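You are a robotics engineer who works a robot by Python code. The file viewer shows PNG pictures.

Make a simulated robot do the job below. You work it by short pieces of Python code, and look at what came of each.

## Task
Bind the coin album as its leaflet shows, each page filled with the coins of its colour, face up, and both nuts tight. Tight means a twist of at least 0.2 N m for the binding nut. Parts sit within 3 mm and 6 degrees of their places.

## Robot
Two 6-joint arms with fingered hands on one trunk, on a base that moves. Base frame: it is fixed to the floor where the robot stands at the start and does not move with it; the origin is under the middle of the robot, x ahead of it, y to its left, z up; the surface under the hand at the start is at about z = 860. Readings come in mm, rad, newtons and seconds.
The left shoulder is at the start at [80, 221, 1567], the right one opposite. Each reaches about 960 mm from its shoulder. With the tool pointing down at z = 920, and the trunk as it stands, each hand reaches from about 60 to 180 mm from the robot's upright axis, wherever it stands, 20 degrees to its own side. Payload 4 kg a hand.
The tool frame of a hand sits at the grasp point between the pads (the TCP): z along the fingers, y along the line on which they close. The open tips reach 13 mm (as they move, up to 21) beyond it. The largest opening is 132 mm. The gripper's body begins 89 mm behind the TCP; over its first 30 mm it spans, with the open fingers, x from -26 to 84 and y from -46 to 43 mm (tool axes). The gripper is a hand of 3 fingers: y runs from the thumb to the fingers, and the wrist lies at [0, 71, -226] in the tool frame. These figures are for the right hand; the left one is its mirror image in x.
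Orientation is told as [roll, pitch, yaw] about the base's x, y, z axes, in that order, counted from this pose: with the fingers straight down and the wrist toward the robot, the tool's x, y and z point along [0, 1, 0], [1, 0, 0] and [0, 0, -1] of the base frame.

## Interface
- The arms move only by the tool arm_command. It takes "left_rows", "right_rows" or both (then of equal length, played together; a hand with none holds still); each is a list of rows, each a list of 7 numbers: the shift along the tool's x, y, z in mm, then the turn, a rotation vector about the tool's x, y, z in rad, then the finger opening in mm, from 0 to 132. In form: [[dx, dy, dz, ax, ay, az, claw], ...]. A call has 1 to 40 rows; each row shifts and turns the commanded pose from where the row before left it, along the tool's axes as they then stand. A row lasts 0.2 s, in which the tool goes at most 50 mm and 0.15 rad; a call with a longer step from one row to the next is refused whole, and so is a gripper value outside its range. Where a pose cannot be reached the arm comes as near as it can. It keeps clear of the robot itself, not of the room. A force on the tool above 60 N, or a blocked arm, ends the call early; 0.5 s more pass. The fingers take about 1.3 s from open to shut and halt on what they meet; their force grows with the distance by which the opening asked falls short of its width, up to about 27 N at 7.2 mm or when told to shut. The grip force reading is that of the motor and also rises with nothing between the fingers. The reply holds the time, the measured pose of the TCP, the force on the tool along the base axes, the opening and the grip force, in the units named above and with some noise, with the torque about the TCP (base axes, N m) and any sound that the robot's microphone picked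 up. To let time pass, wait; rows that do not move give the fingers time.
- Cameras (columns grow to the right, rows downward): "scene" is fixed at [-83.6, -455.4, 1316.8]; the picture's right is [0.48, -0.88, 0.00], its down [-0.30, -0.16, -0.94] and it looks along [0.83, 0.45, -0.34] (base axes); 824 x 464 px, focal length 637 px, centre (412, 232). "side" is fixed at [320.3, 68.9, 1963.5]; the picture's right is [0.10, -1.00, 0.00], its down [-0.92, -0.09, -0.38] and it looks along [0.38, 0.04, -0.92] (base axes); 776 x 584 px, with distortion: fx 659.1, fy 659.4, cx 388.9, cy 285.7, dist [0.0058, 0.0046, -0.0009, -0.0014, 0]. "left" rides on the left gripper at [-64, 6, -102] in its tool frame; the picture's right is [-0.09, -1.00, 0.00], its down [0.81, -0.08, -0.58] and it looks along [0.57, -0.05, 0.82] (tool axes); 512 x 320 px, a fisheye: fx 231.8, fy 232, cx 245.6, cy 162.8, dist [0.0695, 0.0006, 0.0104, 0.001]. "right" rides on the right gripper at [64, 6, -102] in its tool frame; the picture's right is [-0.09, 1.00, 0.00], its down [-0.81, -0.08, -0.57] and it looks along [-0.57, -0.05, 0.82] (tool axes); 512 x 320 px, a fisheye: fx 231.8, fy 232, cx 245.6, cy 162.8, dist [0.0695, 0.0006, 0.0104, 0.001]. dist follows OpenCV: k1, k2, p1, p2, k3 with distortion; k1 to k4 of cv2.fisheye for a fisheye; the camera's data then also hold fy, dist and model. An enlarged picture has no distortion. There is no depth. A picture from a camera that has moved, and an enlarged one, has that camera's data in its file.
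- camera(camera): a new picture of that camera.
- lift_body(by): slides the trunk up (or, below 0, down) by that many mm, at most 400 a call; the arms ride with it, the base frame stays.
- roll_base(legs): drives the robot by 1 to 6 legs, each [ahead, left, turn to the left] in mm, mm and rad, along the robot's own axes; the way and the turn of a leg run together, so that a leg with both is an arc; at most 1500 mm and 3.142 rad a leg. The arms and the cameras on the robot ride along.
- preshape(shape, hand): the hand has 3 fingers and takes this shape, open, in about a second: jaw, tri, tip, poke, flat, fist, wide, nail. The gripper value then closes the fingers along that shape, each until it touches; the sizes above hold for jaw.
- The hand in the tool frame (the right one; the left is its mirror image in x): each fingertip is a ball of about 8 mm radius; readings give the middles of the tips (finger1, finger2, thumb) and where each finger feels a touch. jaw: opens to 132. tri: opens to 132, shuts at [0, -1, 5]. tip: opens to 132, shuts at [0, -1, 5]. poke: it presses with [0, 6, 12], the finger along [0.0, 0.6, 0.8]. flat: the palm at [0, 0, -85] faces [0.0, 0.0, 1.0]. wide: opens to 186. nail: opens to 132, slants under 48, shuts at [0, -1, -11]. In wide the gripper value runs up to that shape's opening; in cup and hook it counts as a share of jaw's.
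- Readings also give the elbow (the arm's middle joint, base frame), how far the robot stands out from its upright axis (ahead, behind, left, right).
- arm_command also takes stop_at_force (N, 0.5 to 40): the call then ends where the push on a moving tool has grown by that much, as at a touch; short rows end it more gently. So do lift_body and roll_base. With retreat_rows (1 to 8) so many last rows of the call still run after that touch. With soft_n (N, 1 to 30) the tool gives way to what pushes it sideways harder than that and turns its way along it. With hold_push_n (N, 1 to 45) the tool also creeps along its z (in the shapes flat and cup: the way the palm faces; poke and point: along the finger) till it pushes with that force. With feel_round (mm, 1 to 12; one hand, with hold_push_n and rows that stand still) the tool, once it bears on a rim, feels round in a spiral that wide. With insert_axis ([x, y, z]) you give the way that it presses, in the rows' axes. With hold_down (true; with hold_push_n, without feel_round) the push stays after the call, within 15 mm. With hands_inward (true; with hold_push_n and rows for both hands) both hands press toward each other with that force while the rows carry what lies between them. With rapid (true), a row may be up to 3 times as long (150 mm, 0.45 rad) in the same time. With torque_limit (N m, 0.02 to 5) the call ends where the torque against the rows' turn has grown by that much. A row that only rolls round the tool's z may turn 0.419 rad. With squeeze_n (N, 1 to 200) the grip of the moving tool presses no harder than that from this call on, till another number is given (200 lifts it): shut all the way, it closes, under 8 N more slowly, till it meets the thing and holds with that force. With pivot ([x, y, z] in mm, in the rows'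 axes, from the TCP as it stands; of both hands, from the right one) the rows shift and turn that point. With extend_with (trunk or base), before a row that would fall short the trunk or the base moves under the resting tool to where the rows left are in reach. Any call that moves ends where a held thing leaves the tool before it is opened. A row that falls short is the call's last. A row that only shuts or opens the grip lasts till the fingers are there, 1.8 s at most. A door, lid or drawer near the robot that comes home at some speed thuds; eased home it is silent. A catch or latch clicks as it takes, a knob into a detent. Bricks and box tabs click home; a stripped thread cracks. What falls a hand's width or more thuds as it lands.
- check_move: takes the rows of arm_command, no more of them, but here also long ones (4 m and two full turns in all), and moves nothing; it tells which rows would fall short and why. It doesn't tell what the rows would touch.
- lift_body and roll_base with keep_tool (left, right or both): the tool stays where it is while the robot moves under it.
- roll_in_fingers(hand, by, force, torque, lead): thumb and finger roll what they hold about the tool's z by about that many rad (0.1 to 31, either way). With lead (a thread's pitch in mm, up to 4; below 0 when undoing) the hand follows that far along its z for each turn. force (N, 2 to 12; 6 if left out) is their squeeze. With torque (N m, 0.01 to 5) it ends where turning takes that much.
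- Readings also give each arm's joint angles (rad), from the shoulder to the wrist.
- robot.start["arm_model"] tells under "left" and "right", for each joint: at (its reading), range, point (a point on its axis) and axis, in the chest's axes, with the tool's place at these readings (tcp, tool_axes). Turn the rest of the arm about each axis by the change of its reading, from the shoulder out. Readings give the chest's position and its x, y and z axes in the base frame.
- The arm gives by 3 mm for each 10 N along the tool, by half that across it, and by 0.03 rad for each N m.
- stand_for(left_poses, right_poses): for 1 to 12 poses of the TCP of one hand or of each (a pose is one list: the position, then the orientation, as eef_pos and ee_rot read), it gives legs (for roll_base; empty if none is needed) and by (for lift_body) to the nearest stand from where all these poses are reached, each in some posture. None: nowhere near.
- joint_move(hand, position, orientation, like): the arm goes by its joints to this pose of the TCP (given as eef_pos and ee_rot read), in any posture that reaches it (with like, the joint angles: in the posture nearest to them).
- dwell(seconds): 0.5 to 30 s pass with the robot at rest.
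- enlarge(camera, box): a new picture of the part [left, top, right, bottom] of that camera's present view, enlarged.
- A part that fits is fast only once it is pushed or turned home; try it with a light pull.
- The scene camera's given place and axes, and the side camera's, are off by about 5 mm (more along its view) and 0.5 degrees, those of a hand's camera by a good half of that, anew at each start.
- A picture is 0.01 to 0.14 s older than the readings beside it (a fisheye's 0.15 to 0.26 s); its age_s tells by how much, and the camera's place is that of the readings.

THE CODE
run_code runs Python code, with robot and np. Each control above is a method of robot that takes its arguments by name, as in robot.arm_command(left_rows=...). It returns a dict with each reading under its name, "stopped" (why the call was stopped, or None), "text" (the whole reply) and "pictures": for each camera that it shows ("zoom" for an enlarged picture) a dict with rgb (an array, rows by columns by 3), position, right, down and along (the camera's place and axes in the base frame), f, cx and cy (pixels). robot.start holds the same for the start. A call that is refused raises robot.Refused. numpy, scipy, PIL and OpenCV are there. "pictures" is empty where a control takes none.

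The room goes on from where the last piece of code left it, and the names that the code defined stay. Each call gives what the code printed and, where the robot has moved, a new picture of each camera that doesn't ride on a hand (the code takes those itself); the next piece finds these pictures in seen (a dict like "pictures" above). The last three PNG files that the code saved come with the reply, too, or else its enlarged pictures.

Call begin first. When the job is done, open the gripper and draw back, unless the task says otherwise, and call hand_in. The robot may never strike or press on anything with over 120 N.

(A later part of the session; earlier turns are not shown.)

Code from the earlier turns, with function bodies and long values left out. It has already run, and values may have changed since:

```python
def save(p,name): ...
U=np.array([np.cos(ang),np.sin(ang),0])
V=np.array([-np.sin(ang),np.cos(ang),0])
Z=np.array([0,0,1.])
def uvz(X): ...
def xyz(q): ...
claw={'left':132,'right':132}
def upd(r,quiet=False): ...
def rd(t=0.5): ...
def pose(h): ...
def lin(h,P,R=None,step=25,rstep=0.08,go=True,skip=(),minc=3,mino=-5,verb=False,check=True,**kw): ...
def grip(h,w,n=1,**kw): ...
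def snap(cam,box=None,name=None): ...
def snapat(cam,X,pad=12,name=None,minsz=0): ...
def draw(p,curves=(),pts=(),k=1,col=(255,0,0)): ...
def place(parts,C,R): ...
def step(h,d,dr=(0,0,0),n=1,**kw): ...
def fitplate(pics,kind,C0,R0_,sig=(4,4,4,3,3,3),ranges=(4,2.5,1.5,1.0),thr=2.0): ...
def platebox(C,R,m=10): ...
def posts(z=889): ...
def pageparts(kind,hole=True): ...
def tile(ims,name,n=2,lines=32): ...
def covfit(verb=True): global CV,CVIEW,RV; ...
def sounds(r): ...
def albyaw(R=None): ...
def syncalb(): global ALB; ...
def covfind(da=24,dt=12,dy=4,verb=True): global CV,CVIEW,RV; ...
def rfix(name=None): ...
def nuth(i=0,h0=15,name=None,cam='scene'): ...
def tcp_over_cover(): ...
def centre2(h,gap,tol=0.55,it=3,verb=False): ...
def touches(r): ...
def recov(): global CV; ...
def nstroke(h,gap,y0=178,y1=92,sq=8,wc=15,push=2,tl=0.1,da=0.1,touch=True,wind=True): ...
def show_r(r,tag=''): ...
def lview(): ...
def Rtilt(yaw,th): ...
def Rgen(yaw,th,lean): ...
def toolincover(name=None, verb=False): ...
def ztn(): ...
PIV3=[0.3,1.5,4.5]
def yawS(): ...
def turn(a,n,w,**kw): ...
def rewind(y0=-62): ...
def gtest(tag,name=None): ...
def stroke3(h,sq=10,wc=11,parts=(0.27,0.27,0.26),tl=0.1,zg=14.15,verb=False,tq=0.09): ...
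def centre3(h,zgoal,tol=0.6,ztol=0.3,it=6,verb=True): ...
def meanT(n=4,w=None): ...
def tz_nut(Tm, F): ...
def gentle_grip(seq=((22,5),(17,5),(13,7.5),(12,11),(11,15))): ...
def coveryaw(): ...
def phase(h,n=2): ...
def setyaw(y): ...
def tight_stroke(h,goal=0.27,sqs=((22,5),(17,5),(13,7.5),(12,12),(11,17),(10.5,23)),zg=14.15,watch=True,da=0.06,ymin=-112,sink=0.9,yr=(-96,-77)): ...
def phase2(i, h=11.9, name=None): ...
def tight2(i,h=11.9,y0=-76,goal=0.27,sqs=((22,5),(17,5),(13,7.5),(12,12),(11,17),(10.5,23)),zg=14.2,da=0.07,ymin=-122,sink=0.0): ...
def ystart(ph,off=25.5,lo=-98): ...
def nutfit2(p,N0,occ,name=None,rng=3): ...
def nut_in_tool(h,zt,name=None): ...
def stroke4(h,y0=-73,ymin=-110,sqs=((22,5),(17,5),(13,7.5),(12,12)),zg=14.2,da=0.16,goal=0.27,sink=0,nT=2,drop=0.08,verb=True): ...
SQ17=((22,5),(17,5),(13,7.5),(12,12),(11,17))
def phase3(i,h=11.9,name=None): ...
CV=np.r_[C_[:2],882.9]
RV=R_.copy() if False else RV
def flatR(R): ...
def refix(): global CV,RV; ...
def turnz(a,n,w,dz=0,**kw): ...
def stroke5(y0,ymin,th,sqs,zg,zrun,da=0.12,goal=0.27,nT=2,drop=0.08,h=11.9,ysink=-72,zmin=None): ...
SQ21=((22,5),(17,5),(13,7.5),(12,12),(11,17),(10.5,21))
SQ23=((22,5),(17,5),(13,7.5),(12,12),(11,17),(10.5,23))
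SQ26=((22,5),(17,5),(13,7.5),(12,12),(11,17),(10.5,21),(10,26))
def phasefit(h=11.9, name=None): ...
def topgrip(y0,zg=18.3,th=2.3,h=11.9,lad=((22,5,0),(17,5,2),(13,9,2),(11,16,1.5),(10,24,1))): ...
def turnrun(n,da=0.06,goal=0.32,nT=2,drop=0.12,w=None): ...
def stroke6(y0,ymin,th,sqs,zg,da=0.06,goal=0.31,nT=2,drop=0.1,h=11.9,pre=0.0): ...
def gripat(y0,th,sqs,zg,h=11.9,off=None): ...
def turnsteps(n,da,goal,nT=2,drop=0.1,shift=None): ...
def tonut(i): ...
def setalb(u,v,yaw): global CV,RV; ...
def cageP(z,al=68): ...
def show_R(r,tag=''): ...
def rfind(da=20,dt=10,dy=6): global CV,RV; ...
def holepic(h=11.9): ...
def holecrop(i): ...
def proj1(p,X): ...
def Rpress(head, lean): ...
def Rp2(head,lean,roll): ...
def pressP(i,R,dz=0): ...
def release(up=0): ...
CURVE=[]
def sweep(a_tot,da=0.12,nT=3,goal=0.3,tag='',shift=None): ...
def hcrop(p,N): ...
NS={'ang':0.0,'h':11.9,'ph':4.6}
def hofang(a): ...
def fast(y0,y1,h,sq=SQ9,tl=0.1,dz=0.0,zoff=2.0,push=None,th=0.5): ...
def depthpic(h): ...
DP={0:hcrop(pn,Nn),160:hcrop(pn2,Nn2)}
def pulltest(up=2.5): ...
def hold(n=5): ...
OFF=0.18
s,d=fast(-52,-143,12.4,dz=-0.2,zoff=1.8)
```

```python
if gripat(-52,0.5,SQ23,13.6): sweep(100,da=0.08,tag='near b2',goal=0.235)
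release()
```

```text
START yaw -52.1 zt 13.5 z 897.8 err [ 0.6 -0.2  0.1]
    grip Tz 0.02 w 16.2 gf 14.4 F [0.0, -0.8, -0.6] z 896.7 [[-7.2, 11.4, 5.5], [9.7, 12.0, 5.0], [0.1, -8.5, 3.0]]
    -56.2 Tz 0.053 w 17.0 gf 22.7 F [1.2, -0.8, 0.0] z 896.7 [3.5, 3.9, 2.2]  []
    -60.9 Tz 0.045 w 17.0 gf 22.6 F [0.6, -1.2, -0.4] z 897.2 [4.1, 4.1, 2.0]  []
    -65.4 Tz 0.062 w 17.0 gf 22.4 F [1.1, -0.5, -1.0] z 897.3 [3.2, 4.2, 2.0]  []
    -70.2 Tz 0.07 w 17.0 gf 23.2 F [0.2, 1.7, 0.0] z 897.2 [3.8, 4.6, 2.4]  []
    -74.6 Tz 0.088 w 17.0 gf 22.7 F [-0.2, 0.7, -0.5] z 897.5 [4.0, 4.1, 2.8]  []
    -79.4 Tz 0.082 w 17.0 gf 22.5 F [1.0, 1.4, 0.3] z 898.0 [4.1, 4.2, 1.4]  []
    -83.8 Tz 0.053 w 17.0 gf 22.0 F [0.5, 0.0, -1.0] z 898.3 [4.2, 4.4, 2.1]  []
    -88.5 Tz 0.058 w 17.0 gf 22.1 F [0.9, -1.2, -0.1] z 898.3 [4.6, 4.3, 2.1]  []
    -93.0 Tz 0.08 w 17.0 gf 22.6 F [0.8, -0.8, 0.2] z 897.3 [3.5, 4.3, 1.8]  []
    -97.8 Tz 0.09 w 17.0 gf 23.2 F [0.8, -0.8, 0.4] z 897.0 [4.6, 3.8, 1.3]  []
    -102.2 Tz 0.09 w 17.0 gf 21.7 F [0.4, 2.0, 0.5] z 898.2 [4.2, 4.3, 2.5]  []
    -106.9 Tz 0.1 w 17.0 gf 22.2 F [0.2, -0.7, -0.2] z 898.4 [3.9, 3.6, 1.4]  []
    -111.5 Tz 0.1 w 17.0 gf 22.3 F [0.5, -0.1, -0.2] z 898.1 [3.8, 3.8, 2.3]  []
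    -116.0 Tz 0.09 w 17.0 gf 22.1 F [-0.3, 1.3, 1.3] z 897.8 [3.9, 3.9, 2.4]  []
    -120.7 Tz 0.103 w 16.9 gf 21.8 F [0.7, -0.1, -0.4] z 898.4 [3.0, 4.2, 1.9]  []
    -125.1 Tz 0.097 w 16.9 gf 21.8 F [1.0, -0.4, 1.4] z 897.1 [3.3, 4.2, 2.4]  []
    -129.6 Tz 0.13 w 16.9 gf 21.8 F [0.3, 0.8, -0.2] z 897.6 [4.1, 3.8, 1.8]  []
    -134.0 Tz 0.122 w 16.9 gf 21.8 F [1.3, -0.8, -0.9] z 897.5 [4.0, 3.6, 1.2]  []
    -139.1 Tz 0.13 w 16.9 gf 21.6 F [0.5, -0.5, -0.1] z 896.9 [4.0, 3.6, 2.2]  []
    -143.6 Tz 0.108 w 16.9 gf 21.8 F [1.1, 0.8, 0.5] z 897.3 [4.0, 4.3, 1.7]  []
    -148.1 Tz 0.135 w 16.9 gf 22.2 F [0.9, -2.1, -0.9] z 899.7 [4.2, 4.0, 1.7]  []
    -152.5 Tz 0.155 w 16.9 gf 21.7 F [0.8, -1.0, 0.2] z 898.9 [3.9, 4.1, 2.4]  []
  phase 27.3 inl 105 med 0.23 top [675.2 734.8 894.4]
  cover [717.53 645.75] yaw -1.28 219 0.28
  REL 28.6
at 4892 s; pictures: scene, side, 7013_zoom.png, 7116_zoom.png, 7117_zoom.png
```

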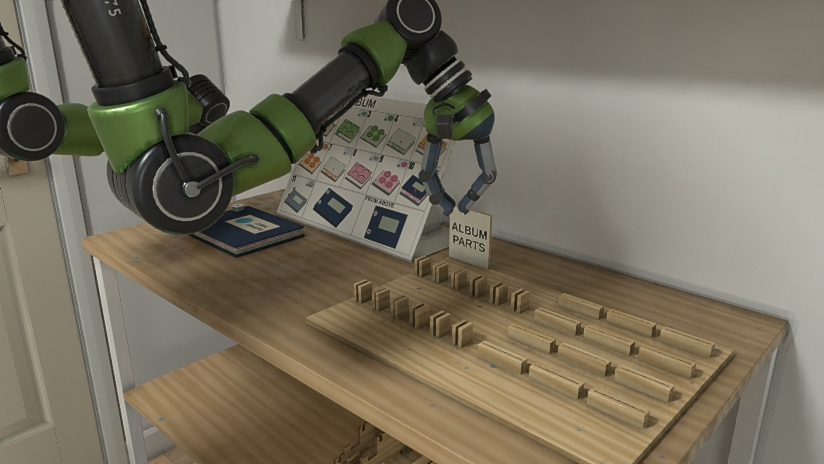

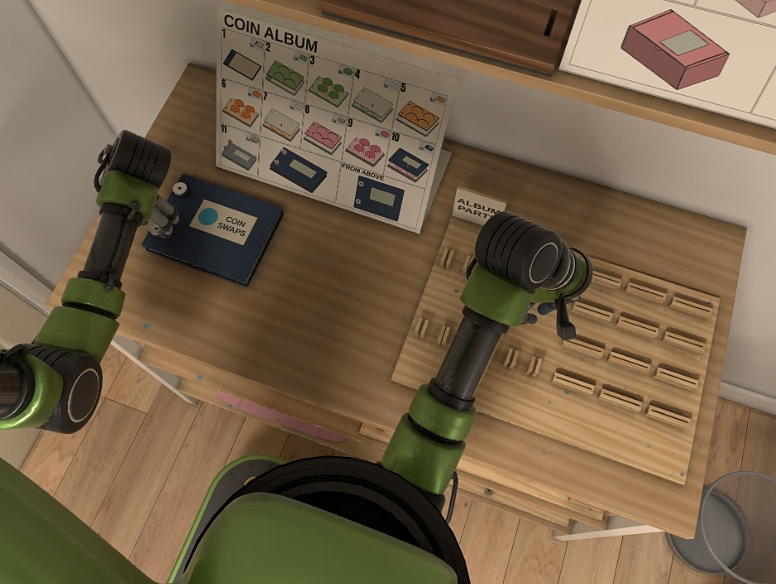

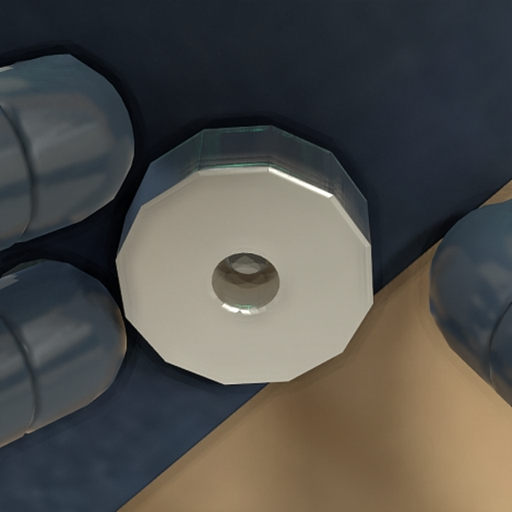

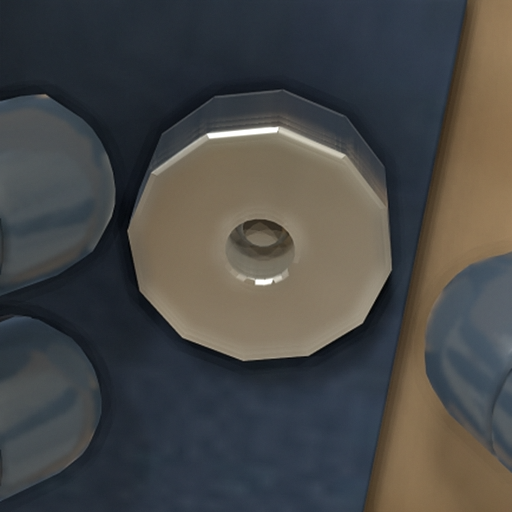

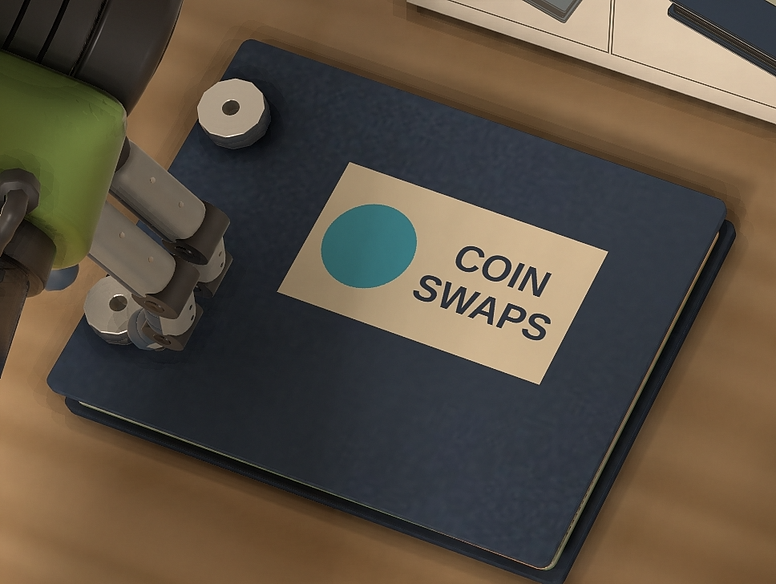

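```python
save(snapat('scene',platebox(CV-Z*8,RV,12),0),'a.png')
ims=[]
for c in ([104,-81],[104,81]):
    Xc=CV+RV@np.array([*c,-10]); p=snapat('scene',np.array([Xc+xyz([a,b,z]) for a in(-18,18) for b in(-18,18) for z in(-14,14)]),0); ims.append(p['rgb'])
save(np.vstack(ims),'b.png')
p=snapat('side',platebox(CV,RV,10),2); C1,R1,x,inf=fitplate([p,snapat('scene',platebox(CV-Z*8,RV,12),0)],'cover',CV,RV,sig=(3,3,3,2,2,2),ranges=(2.0,1.2,0.7)); print(uvz(C1),np.round(x,2),inf)
```

```text
[717.3  645.63 883.26] [ 0.13 -0.23  0.36 -0.07 -0.22 -0.1 ] {'inl': 506, 'n': 592, 'med': 0.27, 'sd': array([0.05, 0.05, 0.04, 0.06, 0.04, 0.07])}
at 4892 s; pictures: a.png, b.png
```

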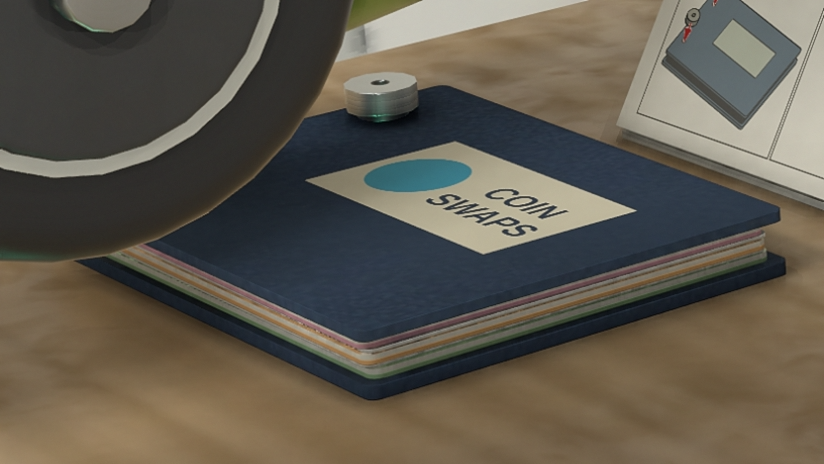

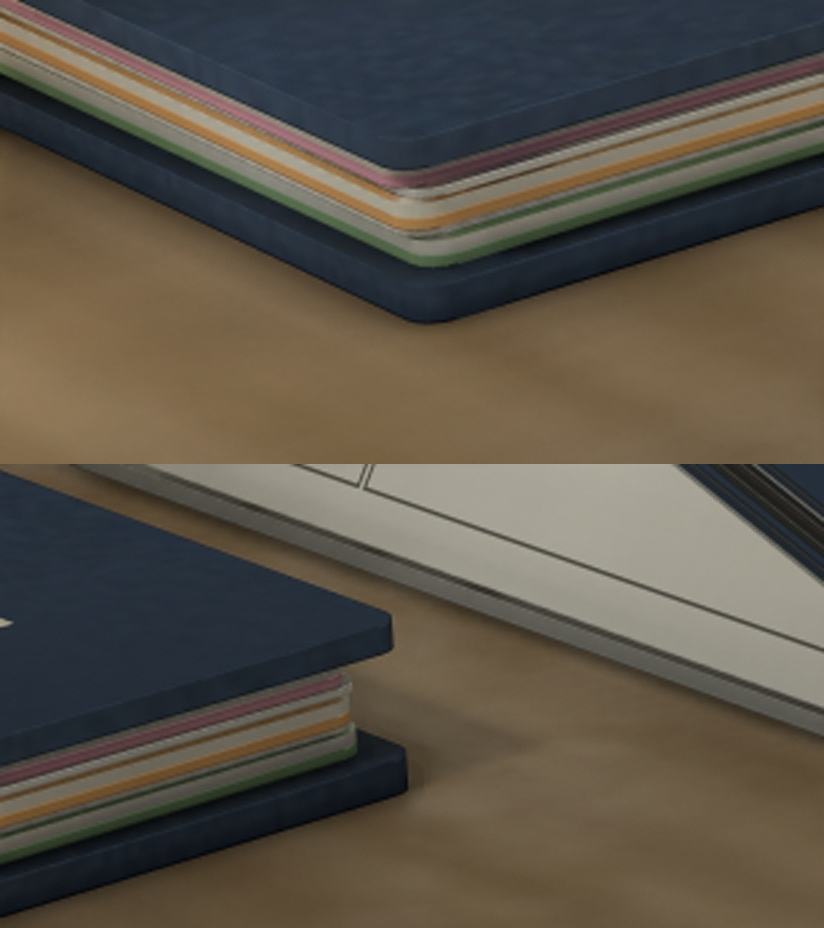

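```python
def coverpose():
    p=snapat('side',platebox(CV,RV,10),2); C1,R1,x,inf=fitplate([p,snapat('scene',platebox(CV-Z*8,RV,12),0)],'cover',CV,RV,sig=(3,3,3,2,2,2),ranges=(2.0,1.2,0.7)); print('  coverpose',uvz(C1).round(2),np.round(x,2),inf['inl'],inf['med'])
if gripat(-60,1.0,SQ26,14.2): sweep(88,da=0.07,tag='near b3',goal=0.245)
show_r(hold(3)); save(snap('left',[170,85,320,235]),'a.png')
```

```text
START yaw -60.0 zt 13.9 z 898.2 err [-0.   0.3  0.3]
    grip Tz 0.043 w 18.1 gf 26.0 F [0.4, 0.6, -0.1] z 897.6 [[-8.3, 10.5, 3.7], [8.2, 12.9, 5.4], [0.2, -10.9, 3.0]]
    -63.6 Tz 0.173 w 18.2 gf 26.1 F [1.2, -1.3, -0.4] z 897.9 [4.5, 4.6, 3.2]  []
    -67.5 Tz 0.165 w 18.2 gf 26.0 F [0.2, 1.1, 0.4] z 899.0 [4.3, 4.7, 2.0]  []
    -71.6 Tz 0.182 w 18.2 gf 26.4 F [1.5, -0.2, -0.2] z 899.3 [4.4, 4.5, 4.4]  []
    -75.4 Tz 0.185 w 18.2 gf 25.6 F [1.6, -0.5, -1.0] z 899.0 [4.9, 5.1, 3.3]  []
    -79.5 Tz 0.2 w 18.2 gf 26.0 F [0.7, 0.1, -0.5] z 898.8 [3.5, 5.5, 3.9]  []
    -83.4 Tz 0.195 w 17.6 gf 26.2 F [1.2, -0.9, -0.5] z 900.0 [4.3, 5.2, 3.8]  []
    -87.5 Tz 0.205 w 17.2 gf 26.1 F [1.1, 0.9, 0.2] z 898.7 [3.8, 4.6, 3.6]  []
    -91.4 Tz 0.215 w 17.1 gf 25.9 F [1.3, 1.3, 0.6] z 899.2 [3.5, 4.6, 4.0]  []
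    -95.5 Tz 0.215 w 17.1 gf 25.7 F [1.5, -1.8, -0.1] z 899.6 [3.8, 4.9, 3.9]  []
    -99.6 Tz 0.138 w 17.1 gf 25.5 F [0.3, -0.1, -0.1] z 899.8 [4.4, 5.0, 3.9]  []
    -103.7 Tz 0.172 w 17.9 gf 26.9 F [-0.5, 0.5, -0.5] z 899.8 [4.6, 3.9, 3.6]  []
    -107.7 Tz 0.145 w 18.0 gf 26.2 F [0.2, 0.4, -0.8] z 898.8 [3.8, 3.9, 4.0]  []
    -111.8 Tz 0.138 w 17.7 gf 26.3 F [1.2, -0.4, 0.7] z 899.0 [3.6, 3.9, 4.0]  []
    -115.8 Tz 0.14 w 17.7 gf 25.4 F [0.8, 0.1, -0.4] z 899.2 [4.2, 3.3, 3.4]  []
    -119.8 Tz 0.135 w 17.7 gf 25.9 F [0.6, -0.9, -0.2] z 899.0 [4.1, 3.8, 4.3]  []
    -123.8 Tz 0.145 w 17.7 gf 25.6 F [0.7, 0.7, -0.7] z 899.1 [5.2, 4.6, 3.7]  []
    -127.7 Tz 0.17 w 17.7 gf 26.1 F [0.9, 1.0, -0.7] z 898.4 [4.5, 5.0, 4.4]  []
    -131.9 Tz 0.14 w 17.1 gf 26.5 F [-0.8, 0.3, 4.3] z 901.7 [10.7, 11.0, 10.9]  []
    -135.8 Tz 0.165 w 17.0 gf 26.4 F [-2.0, 0.5, 5.1] z 901.9 [11.2, 10.7, 11.7]  []
    -139.9 Tz 0.188 w 17.0 gf 25.9 F [0.3, -0.3, 5.6] z 902.2 [11.8, 11.3, 11.1]  []
    -143.6 Tz 0.188 w 17.0 gf 26.4 F [-0.2, 1.1, 8.1] z 902.4 [11.7, 11.9, 11.1]  []
    -147.8 Tz 0.182 w 17.1 gf 26.1 F [-0.7, 0.2, 7.8] z 902.6 [12.3, 10.6, 11.1]  []
 t 4949.9 w 17.1 gf 26.3 F [-0.9, 0.5, 7.1] T [0.03, -0.01, 0.12] z 902.6 [12.1, 11.8, 11.1] RF [0.2, 0.3, 0.6]  []
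at 4950 s; pictures: scene, side, a.png
```

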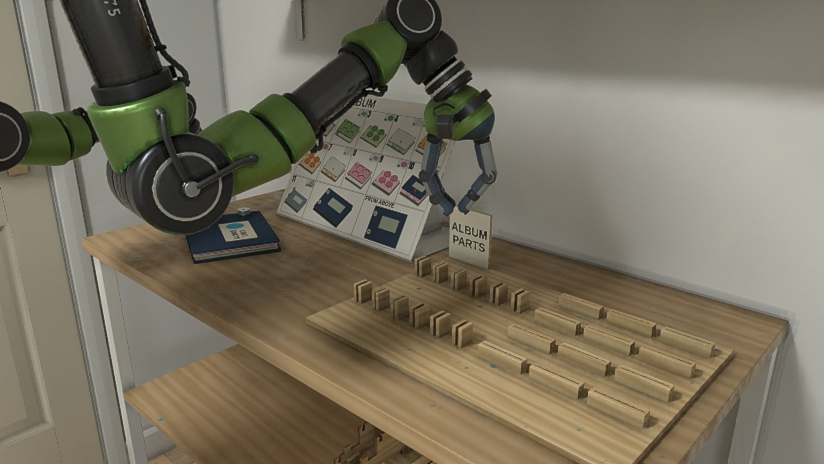

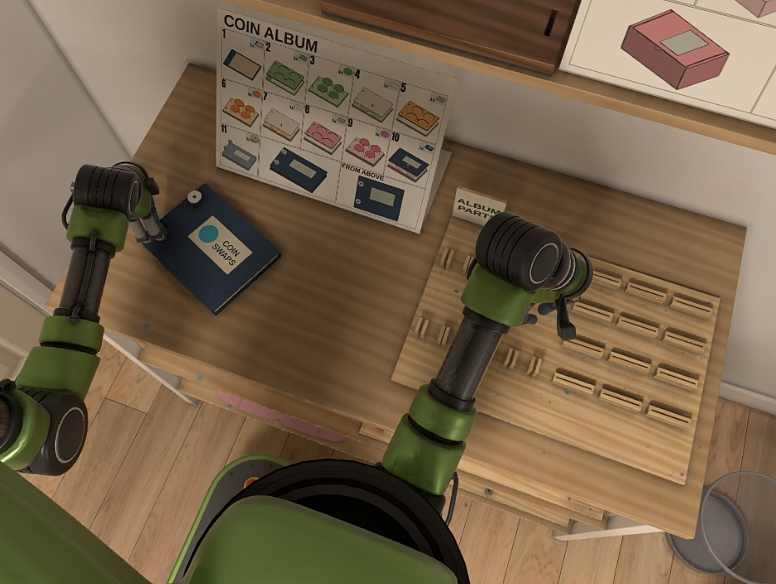

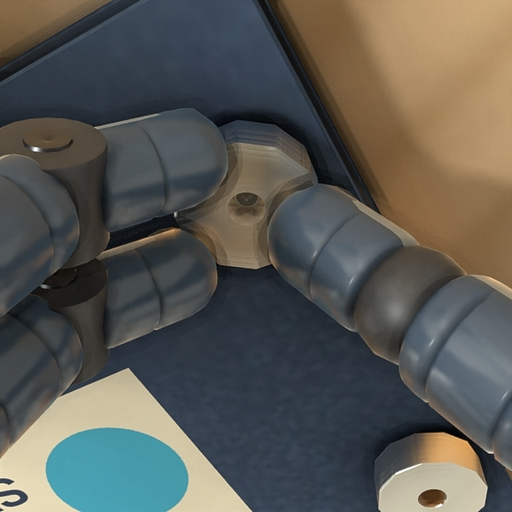

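```python
r=step('left',Z*3,n=3); grip('left',30); step('left',Z*max(0,23-ztn()),n=3); rd()
lin('left',pose('left')[0],Rtilt(-100,2.7),minc=-5,mino=10); rd(); ph,N=phasefit()
setalb(678.6,636,-25); p=covfind(da=12,dt=12,dy=8); syncalb(); covfit(); syncalb(); print('REL',(ph-albyaw(RV))%30); coverpose()
save(snapat('scene',platebox(CV-Z*8,RV,12),0),'a.png'); save(draw(p,[place(pageparts('cover'),CV,RV)[0]],k=1.2),'b.png')
```

```text
phase 14.5 inl 107 med 0.26 top [674.  734.8 895.3]
  cover [680.53 636.75] yaw -23.98 237 0.13
  cover [680.51 636.76] yaw -23.98 236 0.13
REL 8.51674578138742
  coverpose [680.24 636.66 883.3 ] [ 0.2  -0.21  0.4  -0.11 -0.21 -0.07] 515 0.25
at 4958 s; pictures: scene, side, a.png, b.png
```

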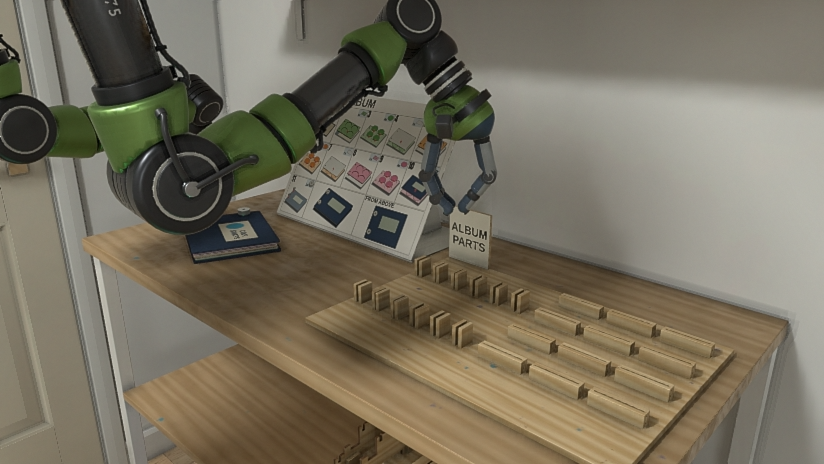

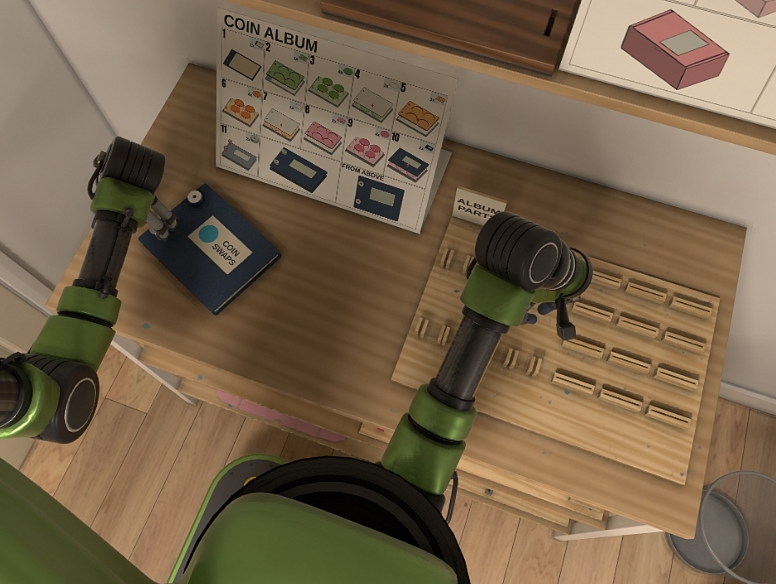

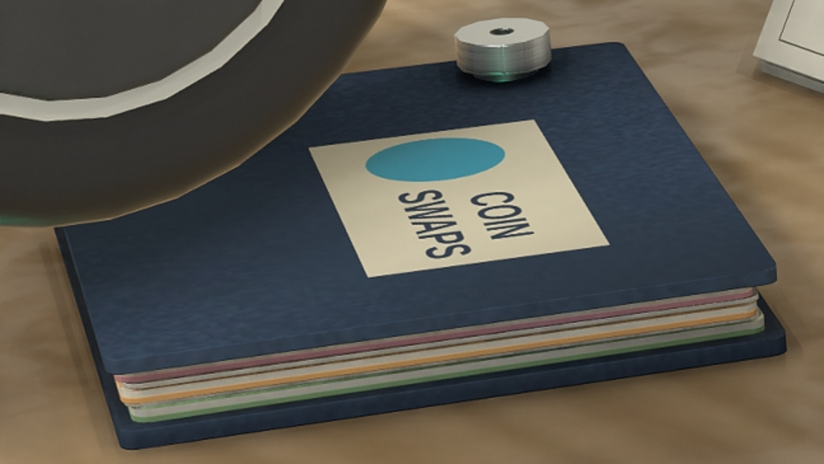

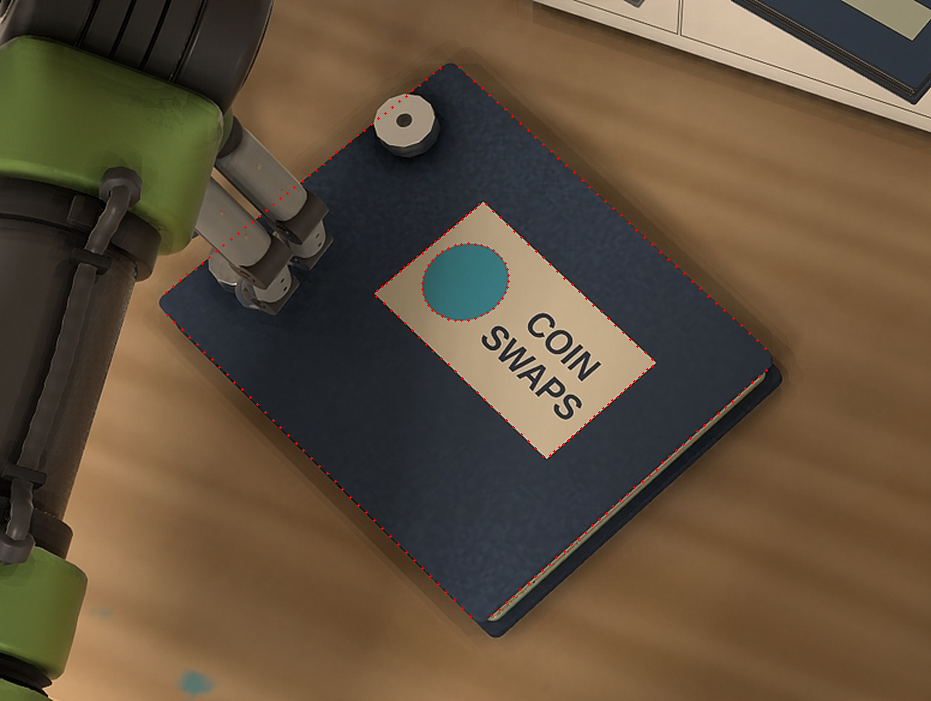

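```python
step('left',Z*8,n=2); rd()
lin('left',posts(897.9)[1]+xyz([0,3,16]),Rtilt(-105,2.7),minc=0,mino=10); rd()
centre3(11.9,23,tol=0.8,ztol=1.5,it=5,verb=False); phf,_=phasefit(); print('far REL',(phf-albyaw(RV))%30)
if gripat(-114,1.5,SQ21,12.9):
    for k in range(10):
        R=pose('left')[1]; ax=R.T@Z; d=R.T@(U*1.23+V*3.33); a=np.radians(2.75+(1.5 if k==0 else 0))
        r=upd(robot.arm_command(left_rows=[[*map(float,d/2),*map(float,ax*a/2),claw['left']]]*2,pivot=PIV3,stop_at_force=10)); show_r(r,round(yawS()))
        if r['stopped'] or r['left_width']<15 or r['left_contact_force'][2]>5: break
grip('left',30); step('left',Z*max(0,23-ztn()),n=3); rd(); phf,N=phasefit()
setalb(uvz(N)[0]-45,uvz(N)[1]-88,0); p=covfind(da=18,dt=12,dy=10); syncalb(); covfit(); syncalb(); print('far REL',(phf-albyaw(RV))%30)
```

```text
phase 26.0 inl 105 med 0.07 top [758.  698.3 894.5]
far REL 19.96381820748128
START yaw -114.0 zt 14.1 z 898.4 err [ 0.2 -0.2 -1.2]
    grip Tz -0.003 w 18.0 gf 21.3 F [-0.3, 0.8, 0.2] z 897.8 [[-8.8, 10.2, 4.6], [8.5, 12.8, 4.9], [0.4, -8.6, 2.8]]
-110 t 4981.9 w 18.1 gf 21.0 F [-1.2, -0.2, 0.4] T [-0.04, 0.01, -0.12] z 897.7 [3.1, 5.0, 2.8] RF [-0.9, -0.5, -0.2]  []
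-107 t 4982.6 w 18.1 gf 20.9 F [-2.3, -0.4, 0.2] T [-0.01, 0.01, -0.18] z 896.4 [4.9, 4.6, 2.7] RF [0.5, -0.5, 1.2]  []
-105 t 4983.5 w 18.1 gf 20.5 F [-2.1, -0.3, 0.0] T [-0.06, 0.01, -0.2] z 897.7 [3.7, 4.9, 2.6] RF [-0.3, 1.5, 0.3]  []
-102 t 4984.3 w 18.1 gf 21.1 F [-1.7, -0.1, -0.2] T [-0.04, 0.01, -0.2] z 897.0 [4.1, 4.4, 2.8] RF [-0.3, 0.1, 0.1]  []
-99 t 4985.1 w 18.1 gf 20.9 F [-1.8, -0.9, 0.0] T [-0.08, 0.01, -0.24] z 897.0 [4.3, 5.0, 2.2] RF [-0.1, 0.0, -0.5]  []
-97 t 4985.9 w 18.1 gf 21.3 F [-1.4, -1.1, 0.2] T [0.01, 0.03, -0.24] z 897.4 [3.8, 4.4, 2.8] RF [-0.1, 0.5, 0.5]  []
-94 t 4986.7 w 18.1 gf 21.0 F [-0.9, -0.7, 0.1] T [0.02, 0.03, -0.24] z 898.5 [3.8, 4.8, 2.8] RF [-0.7, -0.2, -0.1]  []
-91 t 4987.6 w 18.1 gf 21.0 F [0.6, -1.1, 0.2] T [0.0, 0.02, -0.2] z 897.8 [4.3, 4.9, 3.5] RF [-0.1, -0.1, 0.2]  []
-89 t 4988.4 w 18.4 gf 21.1 F [-1.4, -0.8, -0.7] T [-0.04, 0.02, -0.21] z 897.8 [4.0, 3.5, 3.1] RF [-0.5, 0.1, -0.3]  []
-86 t 4989.4 w 18.4 gf 20.7 F [-2.2, -0.8, -0.1] T [-0.02, 0.02, -0.24] z 896.3 [4.0, 4.0, 2.7] RF [0.1, -0.5, 0.6]  []
  phase 16.2 inl 104 med 0.4 top [769.5 731.1 895.3]
  cover [711.6  651.76] yaw -8.69 171 0.13
  cover [711.57 651.94] yaw -8.99 241 0.13
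far REL 25.157596413870515
at 4992 s; pictures: scene, side, 7326_zoom.png, 7327_zoom.png, 7328_zoom.png
```

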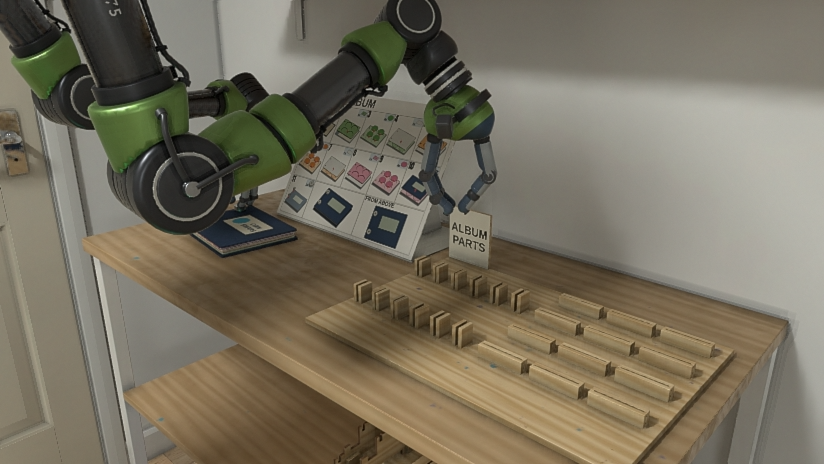

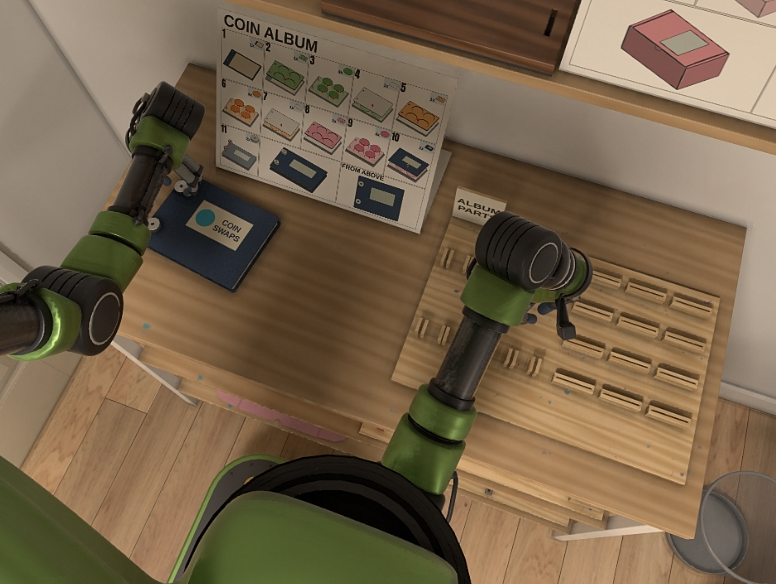

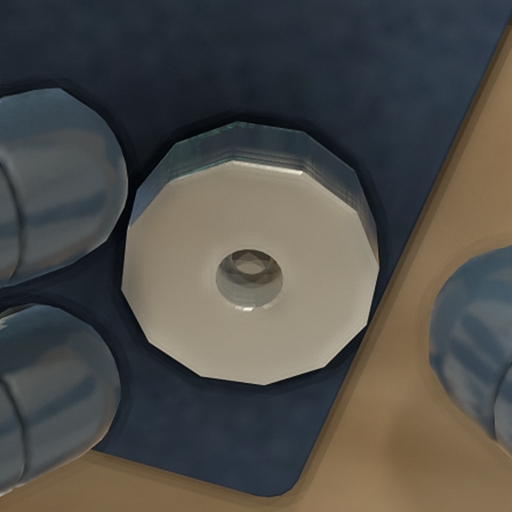

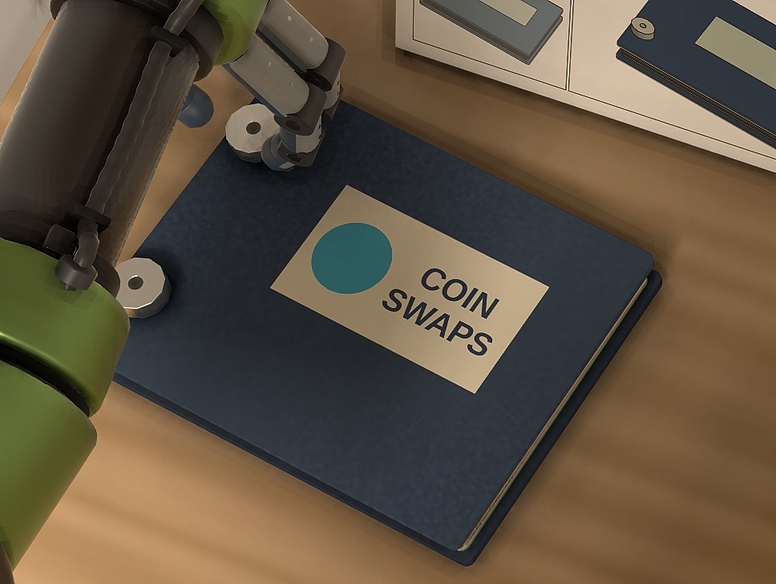

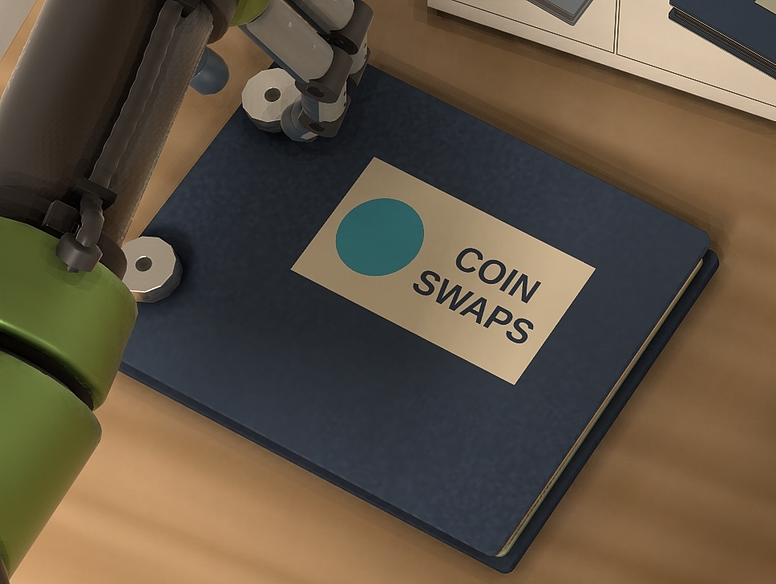

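```python
def tsweep(a_tot,da=0.06,nT=3,goal=0.33,Fz=4.5,maxdn=4.5,tag='',ycheck=2):
    n=int(round(a_tot/np.degrees(da))); out=[]; dn=0; y0=albyaw(RV); r2=hold(3); s='ok'
    for k in range(n):
        f=r2['left_mean force'][2] if 'left_mean force' in r2 else r2['left_contact_force'][2]; dz=0
        if f<Fz and dn<maxdn and pose('left')[0][2]>896.2: dz=min(0.6 if k else 1.2,maxdn-dn); dn+=dz
        r=turnz(da,2,claw['left'],-dz,torque_limit=0.3); Tm,r2=meanT(nT); tz=(nT*Tm[2]+r['left_wrist_torque'][2])/(nT+1); out.append((yawS(),tz))
        if k%ycheck==ycheck-1: covfit(False)
        print('   ',round(yawS(),1),'Tz',round(tz,3),'w',r2['left_width'],'gf',r2['left_gripper_force'],'F',r2['left_contact_force'],'z',r2['left_eef_pos'][2],[x and x[2] for x in (r2.get('left_touch') or [])],'alb',round(albyaw(RV),1),(r['stopped'] or '')[:100],sounds(r)[:-1])
        if r['stopped']: s='stopped'
        elif r2['left_width']<14.0: s='soft'
        elif tz>goal: s='tight'
        elif abs(albyaw(RV)-y0)>3: s='album'
        if s!='ok': break
    CURVE.append((tag,out)); return s,dn
ph,_=tonut(0); print('REL',(ph-albyaw(RV))%30)
if gripat(-72,1.5,SQ26,14.3):
    s,dn=tsweep(76,tag='near b4'); print(s,dn)
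    release(dn)
else: release()
coverpose()
```

```text
phase 30.0 inl 98 med 0.26 top [682.  746.1 895.3]
REL 8.988312658290631
START yaw -72.3 zt 14.2 z 898.5 err [-0.   0.6  0.1]
    grip Tz 0.043 w 18.1 gf 18.4 F [0.5, 1.0, 0.1] z 898.0 [[-7.8, 10.8, 3.8], [6.6, 13.1, 4.6], [-1.0, -10.5, 3.3]]
    -75.4 Tz 0.143 w 18.2 gf 25.9 F [1.1, 1.2, 1.1] z 898.0 [4.2, 4.9, 2.0] alb -9.0  []
    -78.6 Tz 0.225 w 18.5 gf 26.0 F [-2.5, 0.7, 5.0] z 897.7 [4.1, 4.9, 3.3] alb -9.0  []
    -81.8 Tz 0.272 w 18.5 gf 26.0 F [1.6, -1.3, 3.2] z 897.9 [3.8, 4.6, 3.1] alb -9.0  []
    -85.6 Tz 0.315 w 18.5 gf 26.2 F [2.3, -0.1, 3.4] z 896.8 [3.8, 5.4, 3.0] alb -9.1  []
    -88.7 Tz 0.332 w 18.6 gf 26.0 F [0.6, -1.5, 6.3] z 896.5 [4.0, 5.4, 3.7] alb -9.1  []
tight 3.0
  phase 20.4 inl 99 med 0.2 top [679.6 745.4 895.3]
  cover [711.14 651.85] yaw -9.12 262 0.14
  REL 29.5
  coverpose [710.98 651.76 883.18] [ 0.11 -0.14  0.28 -0.1  -0.18 -0.05] 529 0.21
at 5027 s; pictures: scene, side, 7399_zoom.png, 7400_zoom.png, 7401_zoom.png
```

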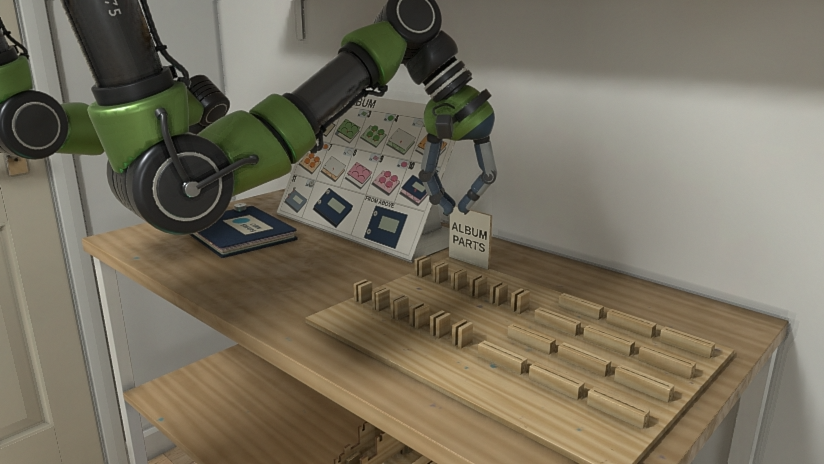

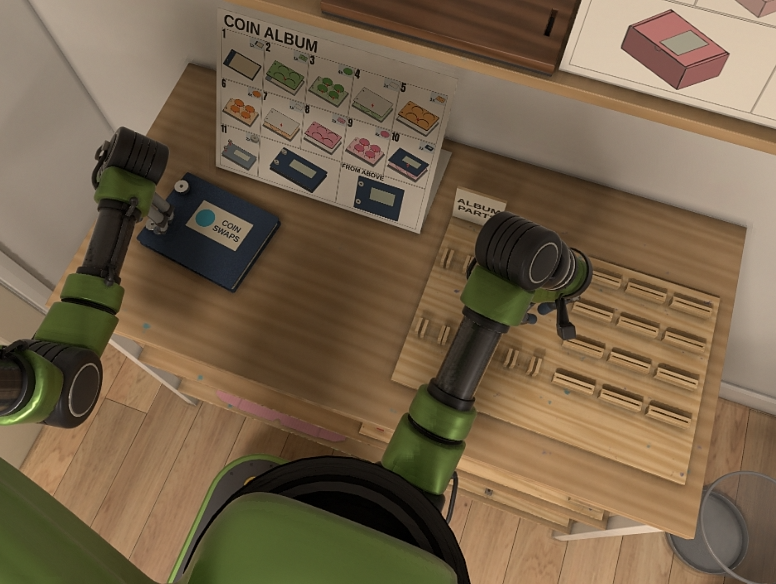

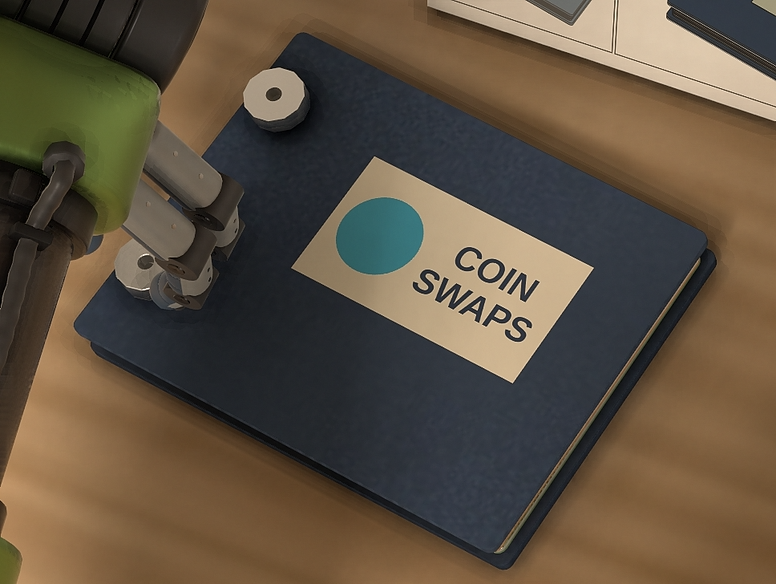

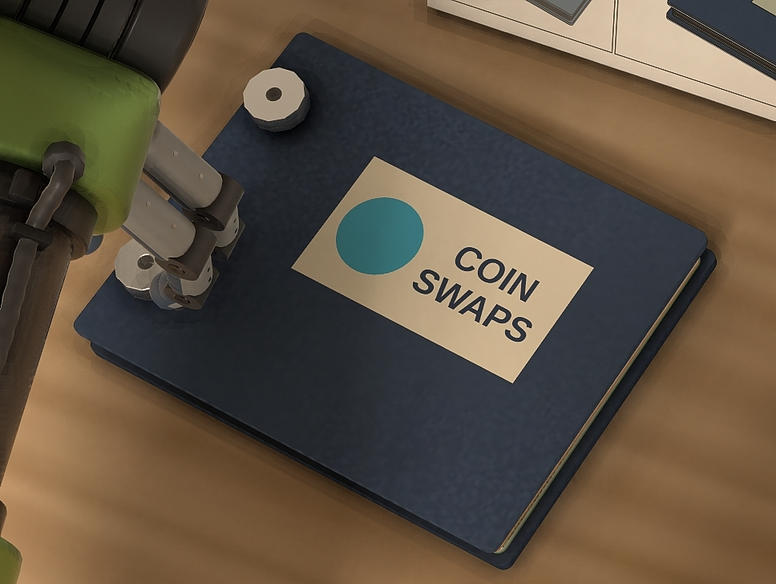

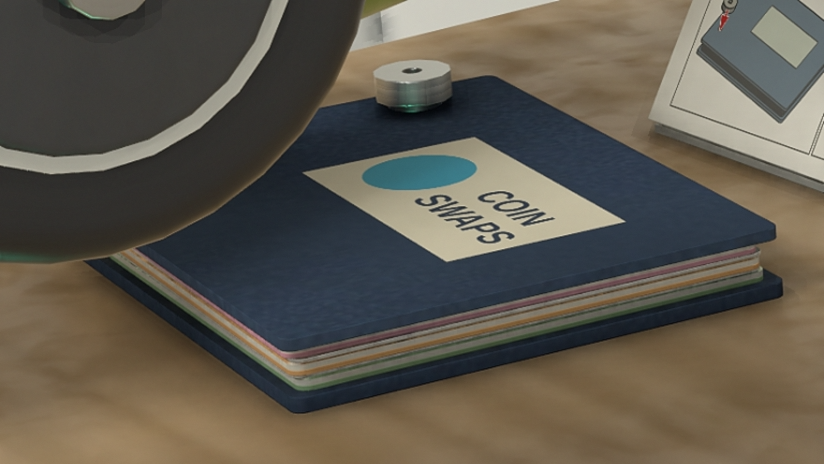

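```python
if gripat(-82,1.5,SQ26,14.4):
    s,dn=tsweep(45,da=0.05,goal=0.41,Fz=5.5,maxdn=5,tag='near b5'); print(s,dn)
    release(dn)
else: release()
coverpose()
```

```text
START yaw -82.3 zt 14.7 z 899.0 err [ 0.4  0.  -0.3]
    grip Tz 0.103 w 18.7 gf 26.2 F [0.1, 0.4, 6.7] z 901.5 [[-7.8, 10.7, 10.0], [7.7, 11.9, 10.3], [2.7, -10.5, 8.9]]
    -84.6 Tz 0.338 w 18.1 gf 25.9 F [-0.5, -0.9, 7.5] z 901.6 [10.1, 11.4, 8.7] alb -9.1  []
    -87.4 Tz 0.338 w 18.2 gf 26.3 F [2.5, 0.4, 7.4] z 901.9 [10.2, 11.2, 10.0] alb -9.3  []
    -90.3 Tz 0.322 w 17.8 gf 25.7 F [3.2, -1.2, 6.5] z 902.0 [9.9, 12.8, 10.4] alb -9.3  []
    -93.3 Tz 0.29 w 18.1 gf 26.2 F [3.0, -1.4, 7.2] z 902.2 [10.4, 11.4, 10.1] alb -9.3  []
    -96.2 Tz 0.278 w 18.0 gf 25.6 F [2.0, -0.5, 7.2] z 902.3 [9.8, 11.8, 9.7] alb -9.3  []
    -99.1 Tz 0.292 w 18.0 gf 26.1 F [4.1, -1.0, 7.8] z 902.4 [9.9, 12.0, 10.0] alb -9.4  []
    -101.8 Tz 0.285 w 18.0 gf 25.8 F [1.9, -0.6, 7.4] z 902.5 [9.2, 11.4, 9.2] alb -9.4  []
    -104.6 Tz 0.29 w 18.0 gf 25.7 F [2.8, -0.8, 7.1] z 902.6 [9.5, 11.8, 10.0] alb -9.4  []
    -107.5 Tz 0.312 w 18.0 gf 25.7 F [3.8, -1.9, 7.5] z 902.2 [10.1, 11.9, 10.3] alb -9.4  []
    -110.3 Tz 0.3 w 18.1 gf 26.2 F [3.1, -2.2, 7.2] z 902.4 [10.2, 12.3, 10.2] alb -9.5  []
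    -113.4 Tz 0.24 w 18.0 gf 25.9 F [4.1, -2.8, 9.2] z 902.6 [10.1, 12.5, 10.6] alb -9.5  []
    -116.2 Tz 0.258 w 17.9 gf 26.3 F [5.0, -2.9, 9.0] z 903.4 [9.8, 12.4, 10.0] alb -9.6  []
    -119.1 Tz 0.225 w 17.4 gf 26.1 F [3.0, -2.9, 9.5] z 903.5 [9.4, 11.4, 9.7] alb -9.6  []
    -122.2 Tz 0.108 w 17.4 gf 26.0 F [4.6, -4.7, 10.4] z 903.8 [9.5, 12.2, 9.4] alb -9.5  []
    -124.8 Tz 0.1 w 17.3 gf 26.5 F [2.0, -6.9, 9.9] z 904.0 [9.6, 10.2, 10.5] alb -9.5  []
    -128.0 Tz 0.128 w 17.2 gf 26.0 F [1.8, -5.5, 9.3] z 904.0 [10.3, 9.9, 10.4] alb -9.4  []
ok 0
Traceback (most recent call last):
  File "code351", line 3, in <module>
    release(dn)
    ~~~~~~~^^^^
  File "code322", line 5, in release
    if abs(yawS()+90)>8: lin('left',pose('left')[0],Rtilt(-90,2.7),minc=0,mino=10); rd()
                         ~~~^^^^^^^^^^^^^^^^^^^^^^^^^^^^^^^^^^^^^^^^^^^^^^^^^^^^^^
AssertionError: {'room': (-0.7, 'posts', 6), 'other': (317.7, (18, 18)), 'body': 88.7, 'margin': 0.48, 'minJ6': 1.17}
at 5071 s; pictures: scene, side, 7485_zoom.png, 7494_zoom.png, 7503_zoom.png
```

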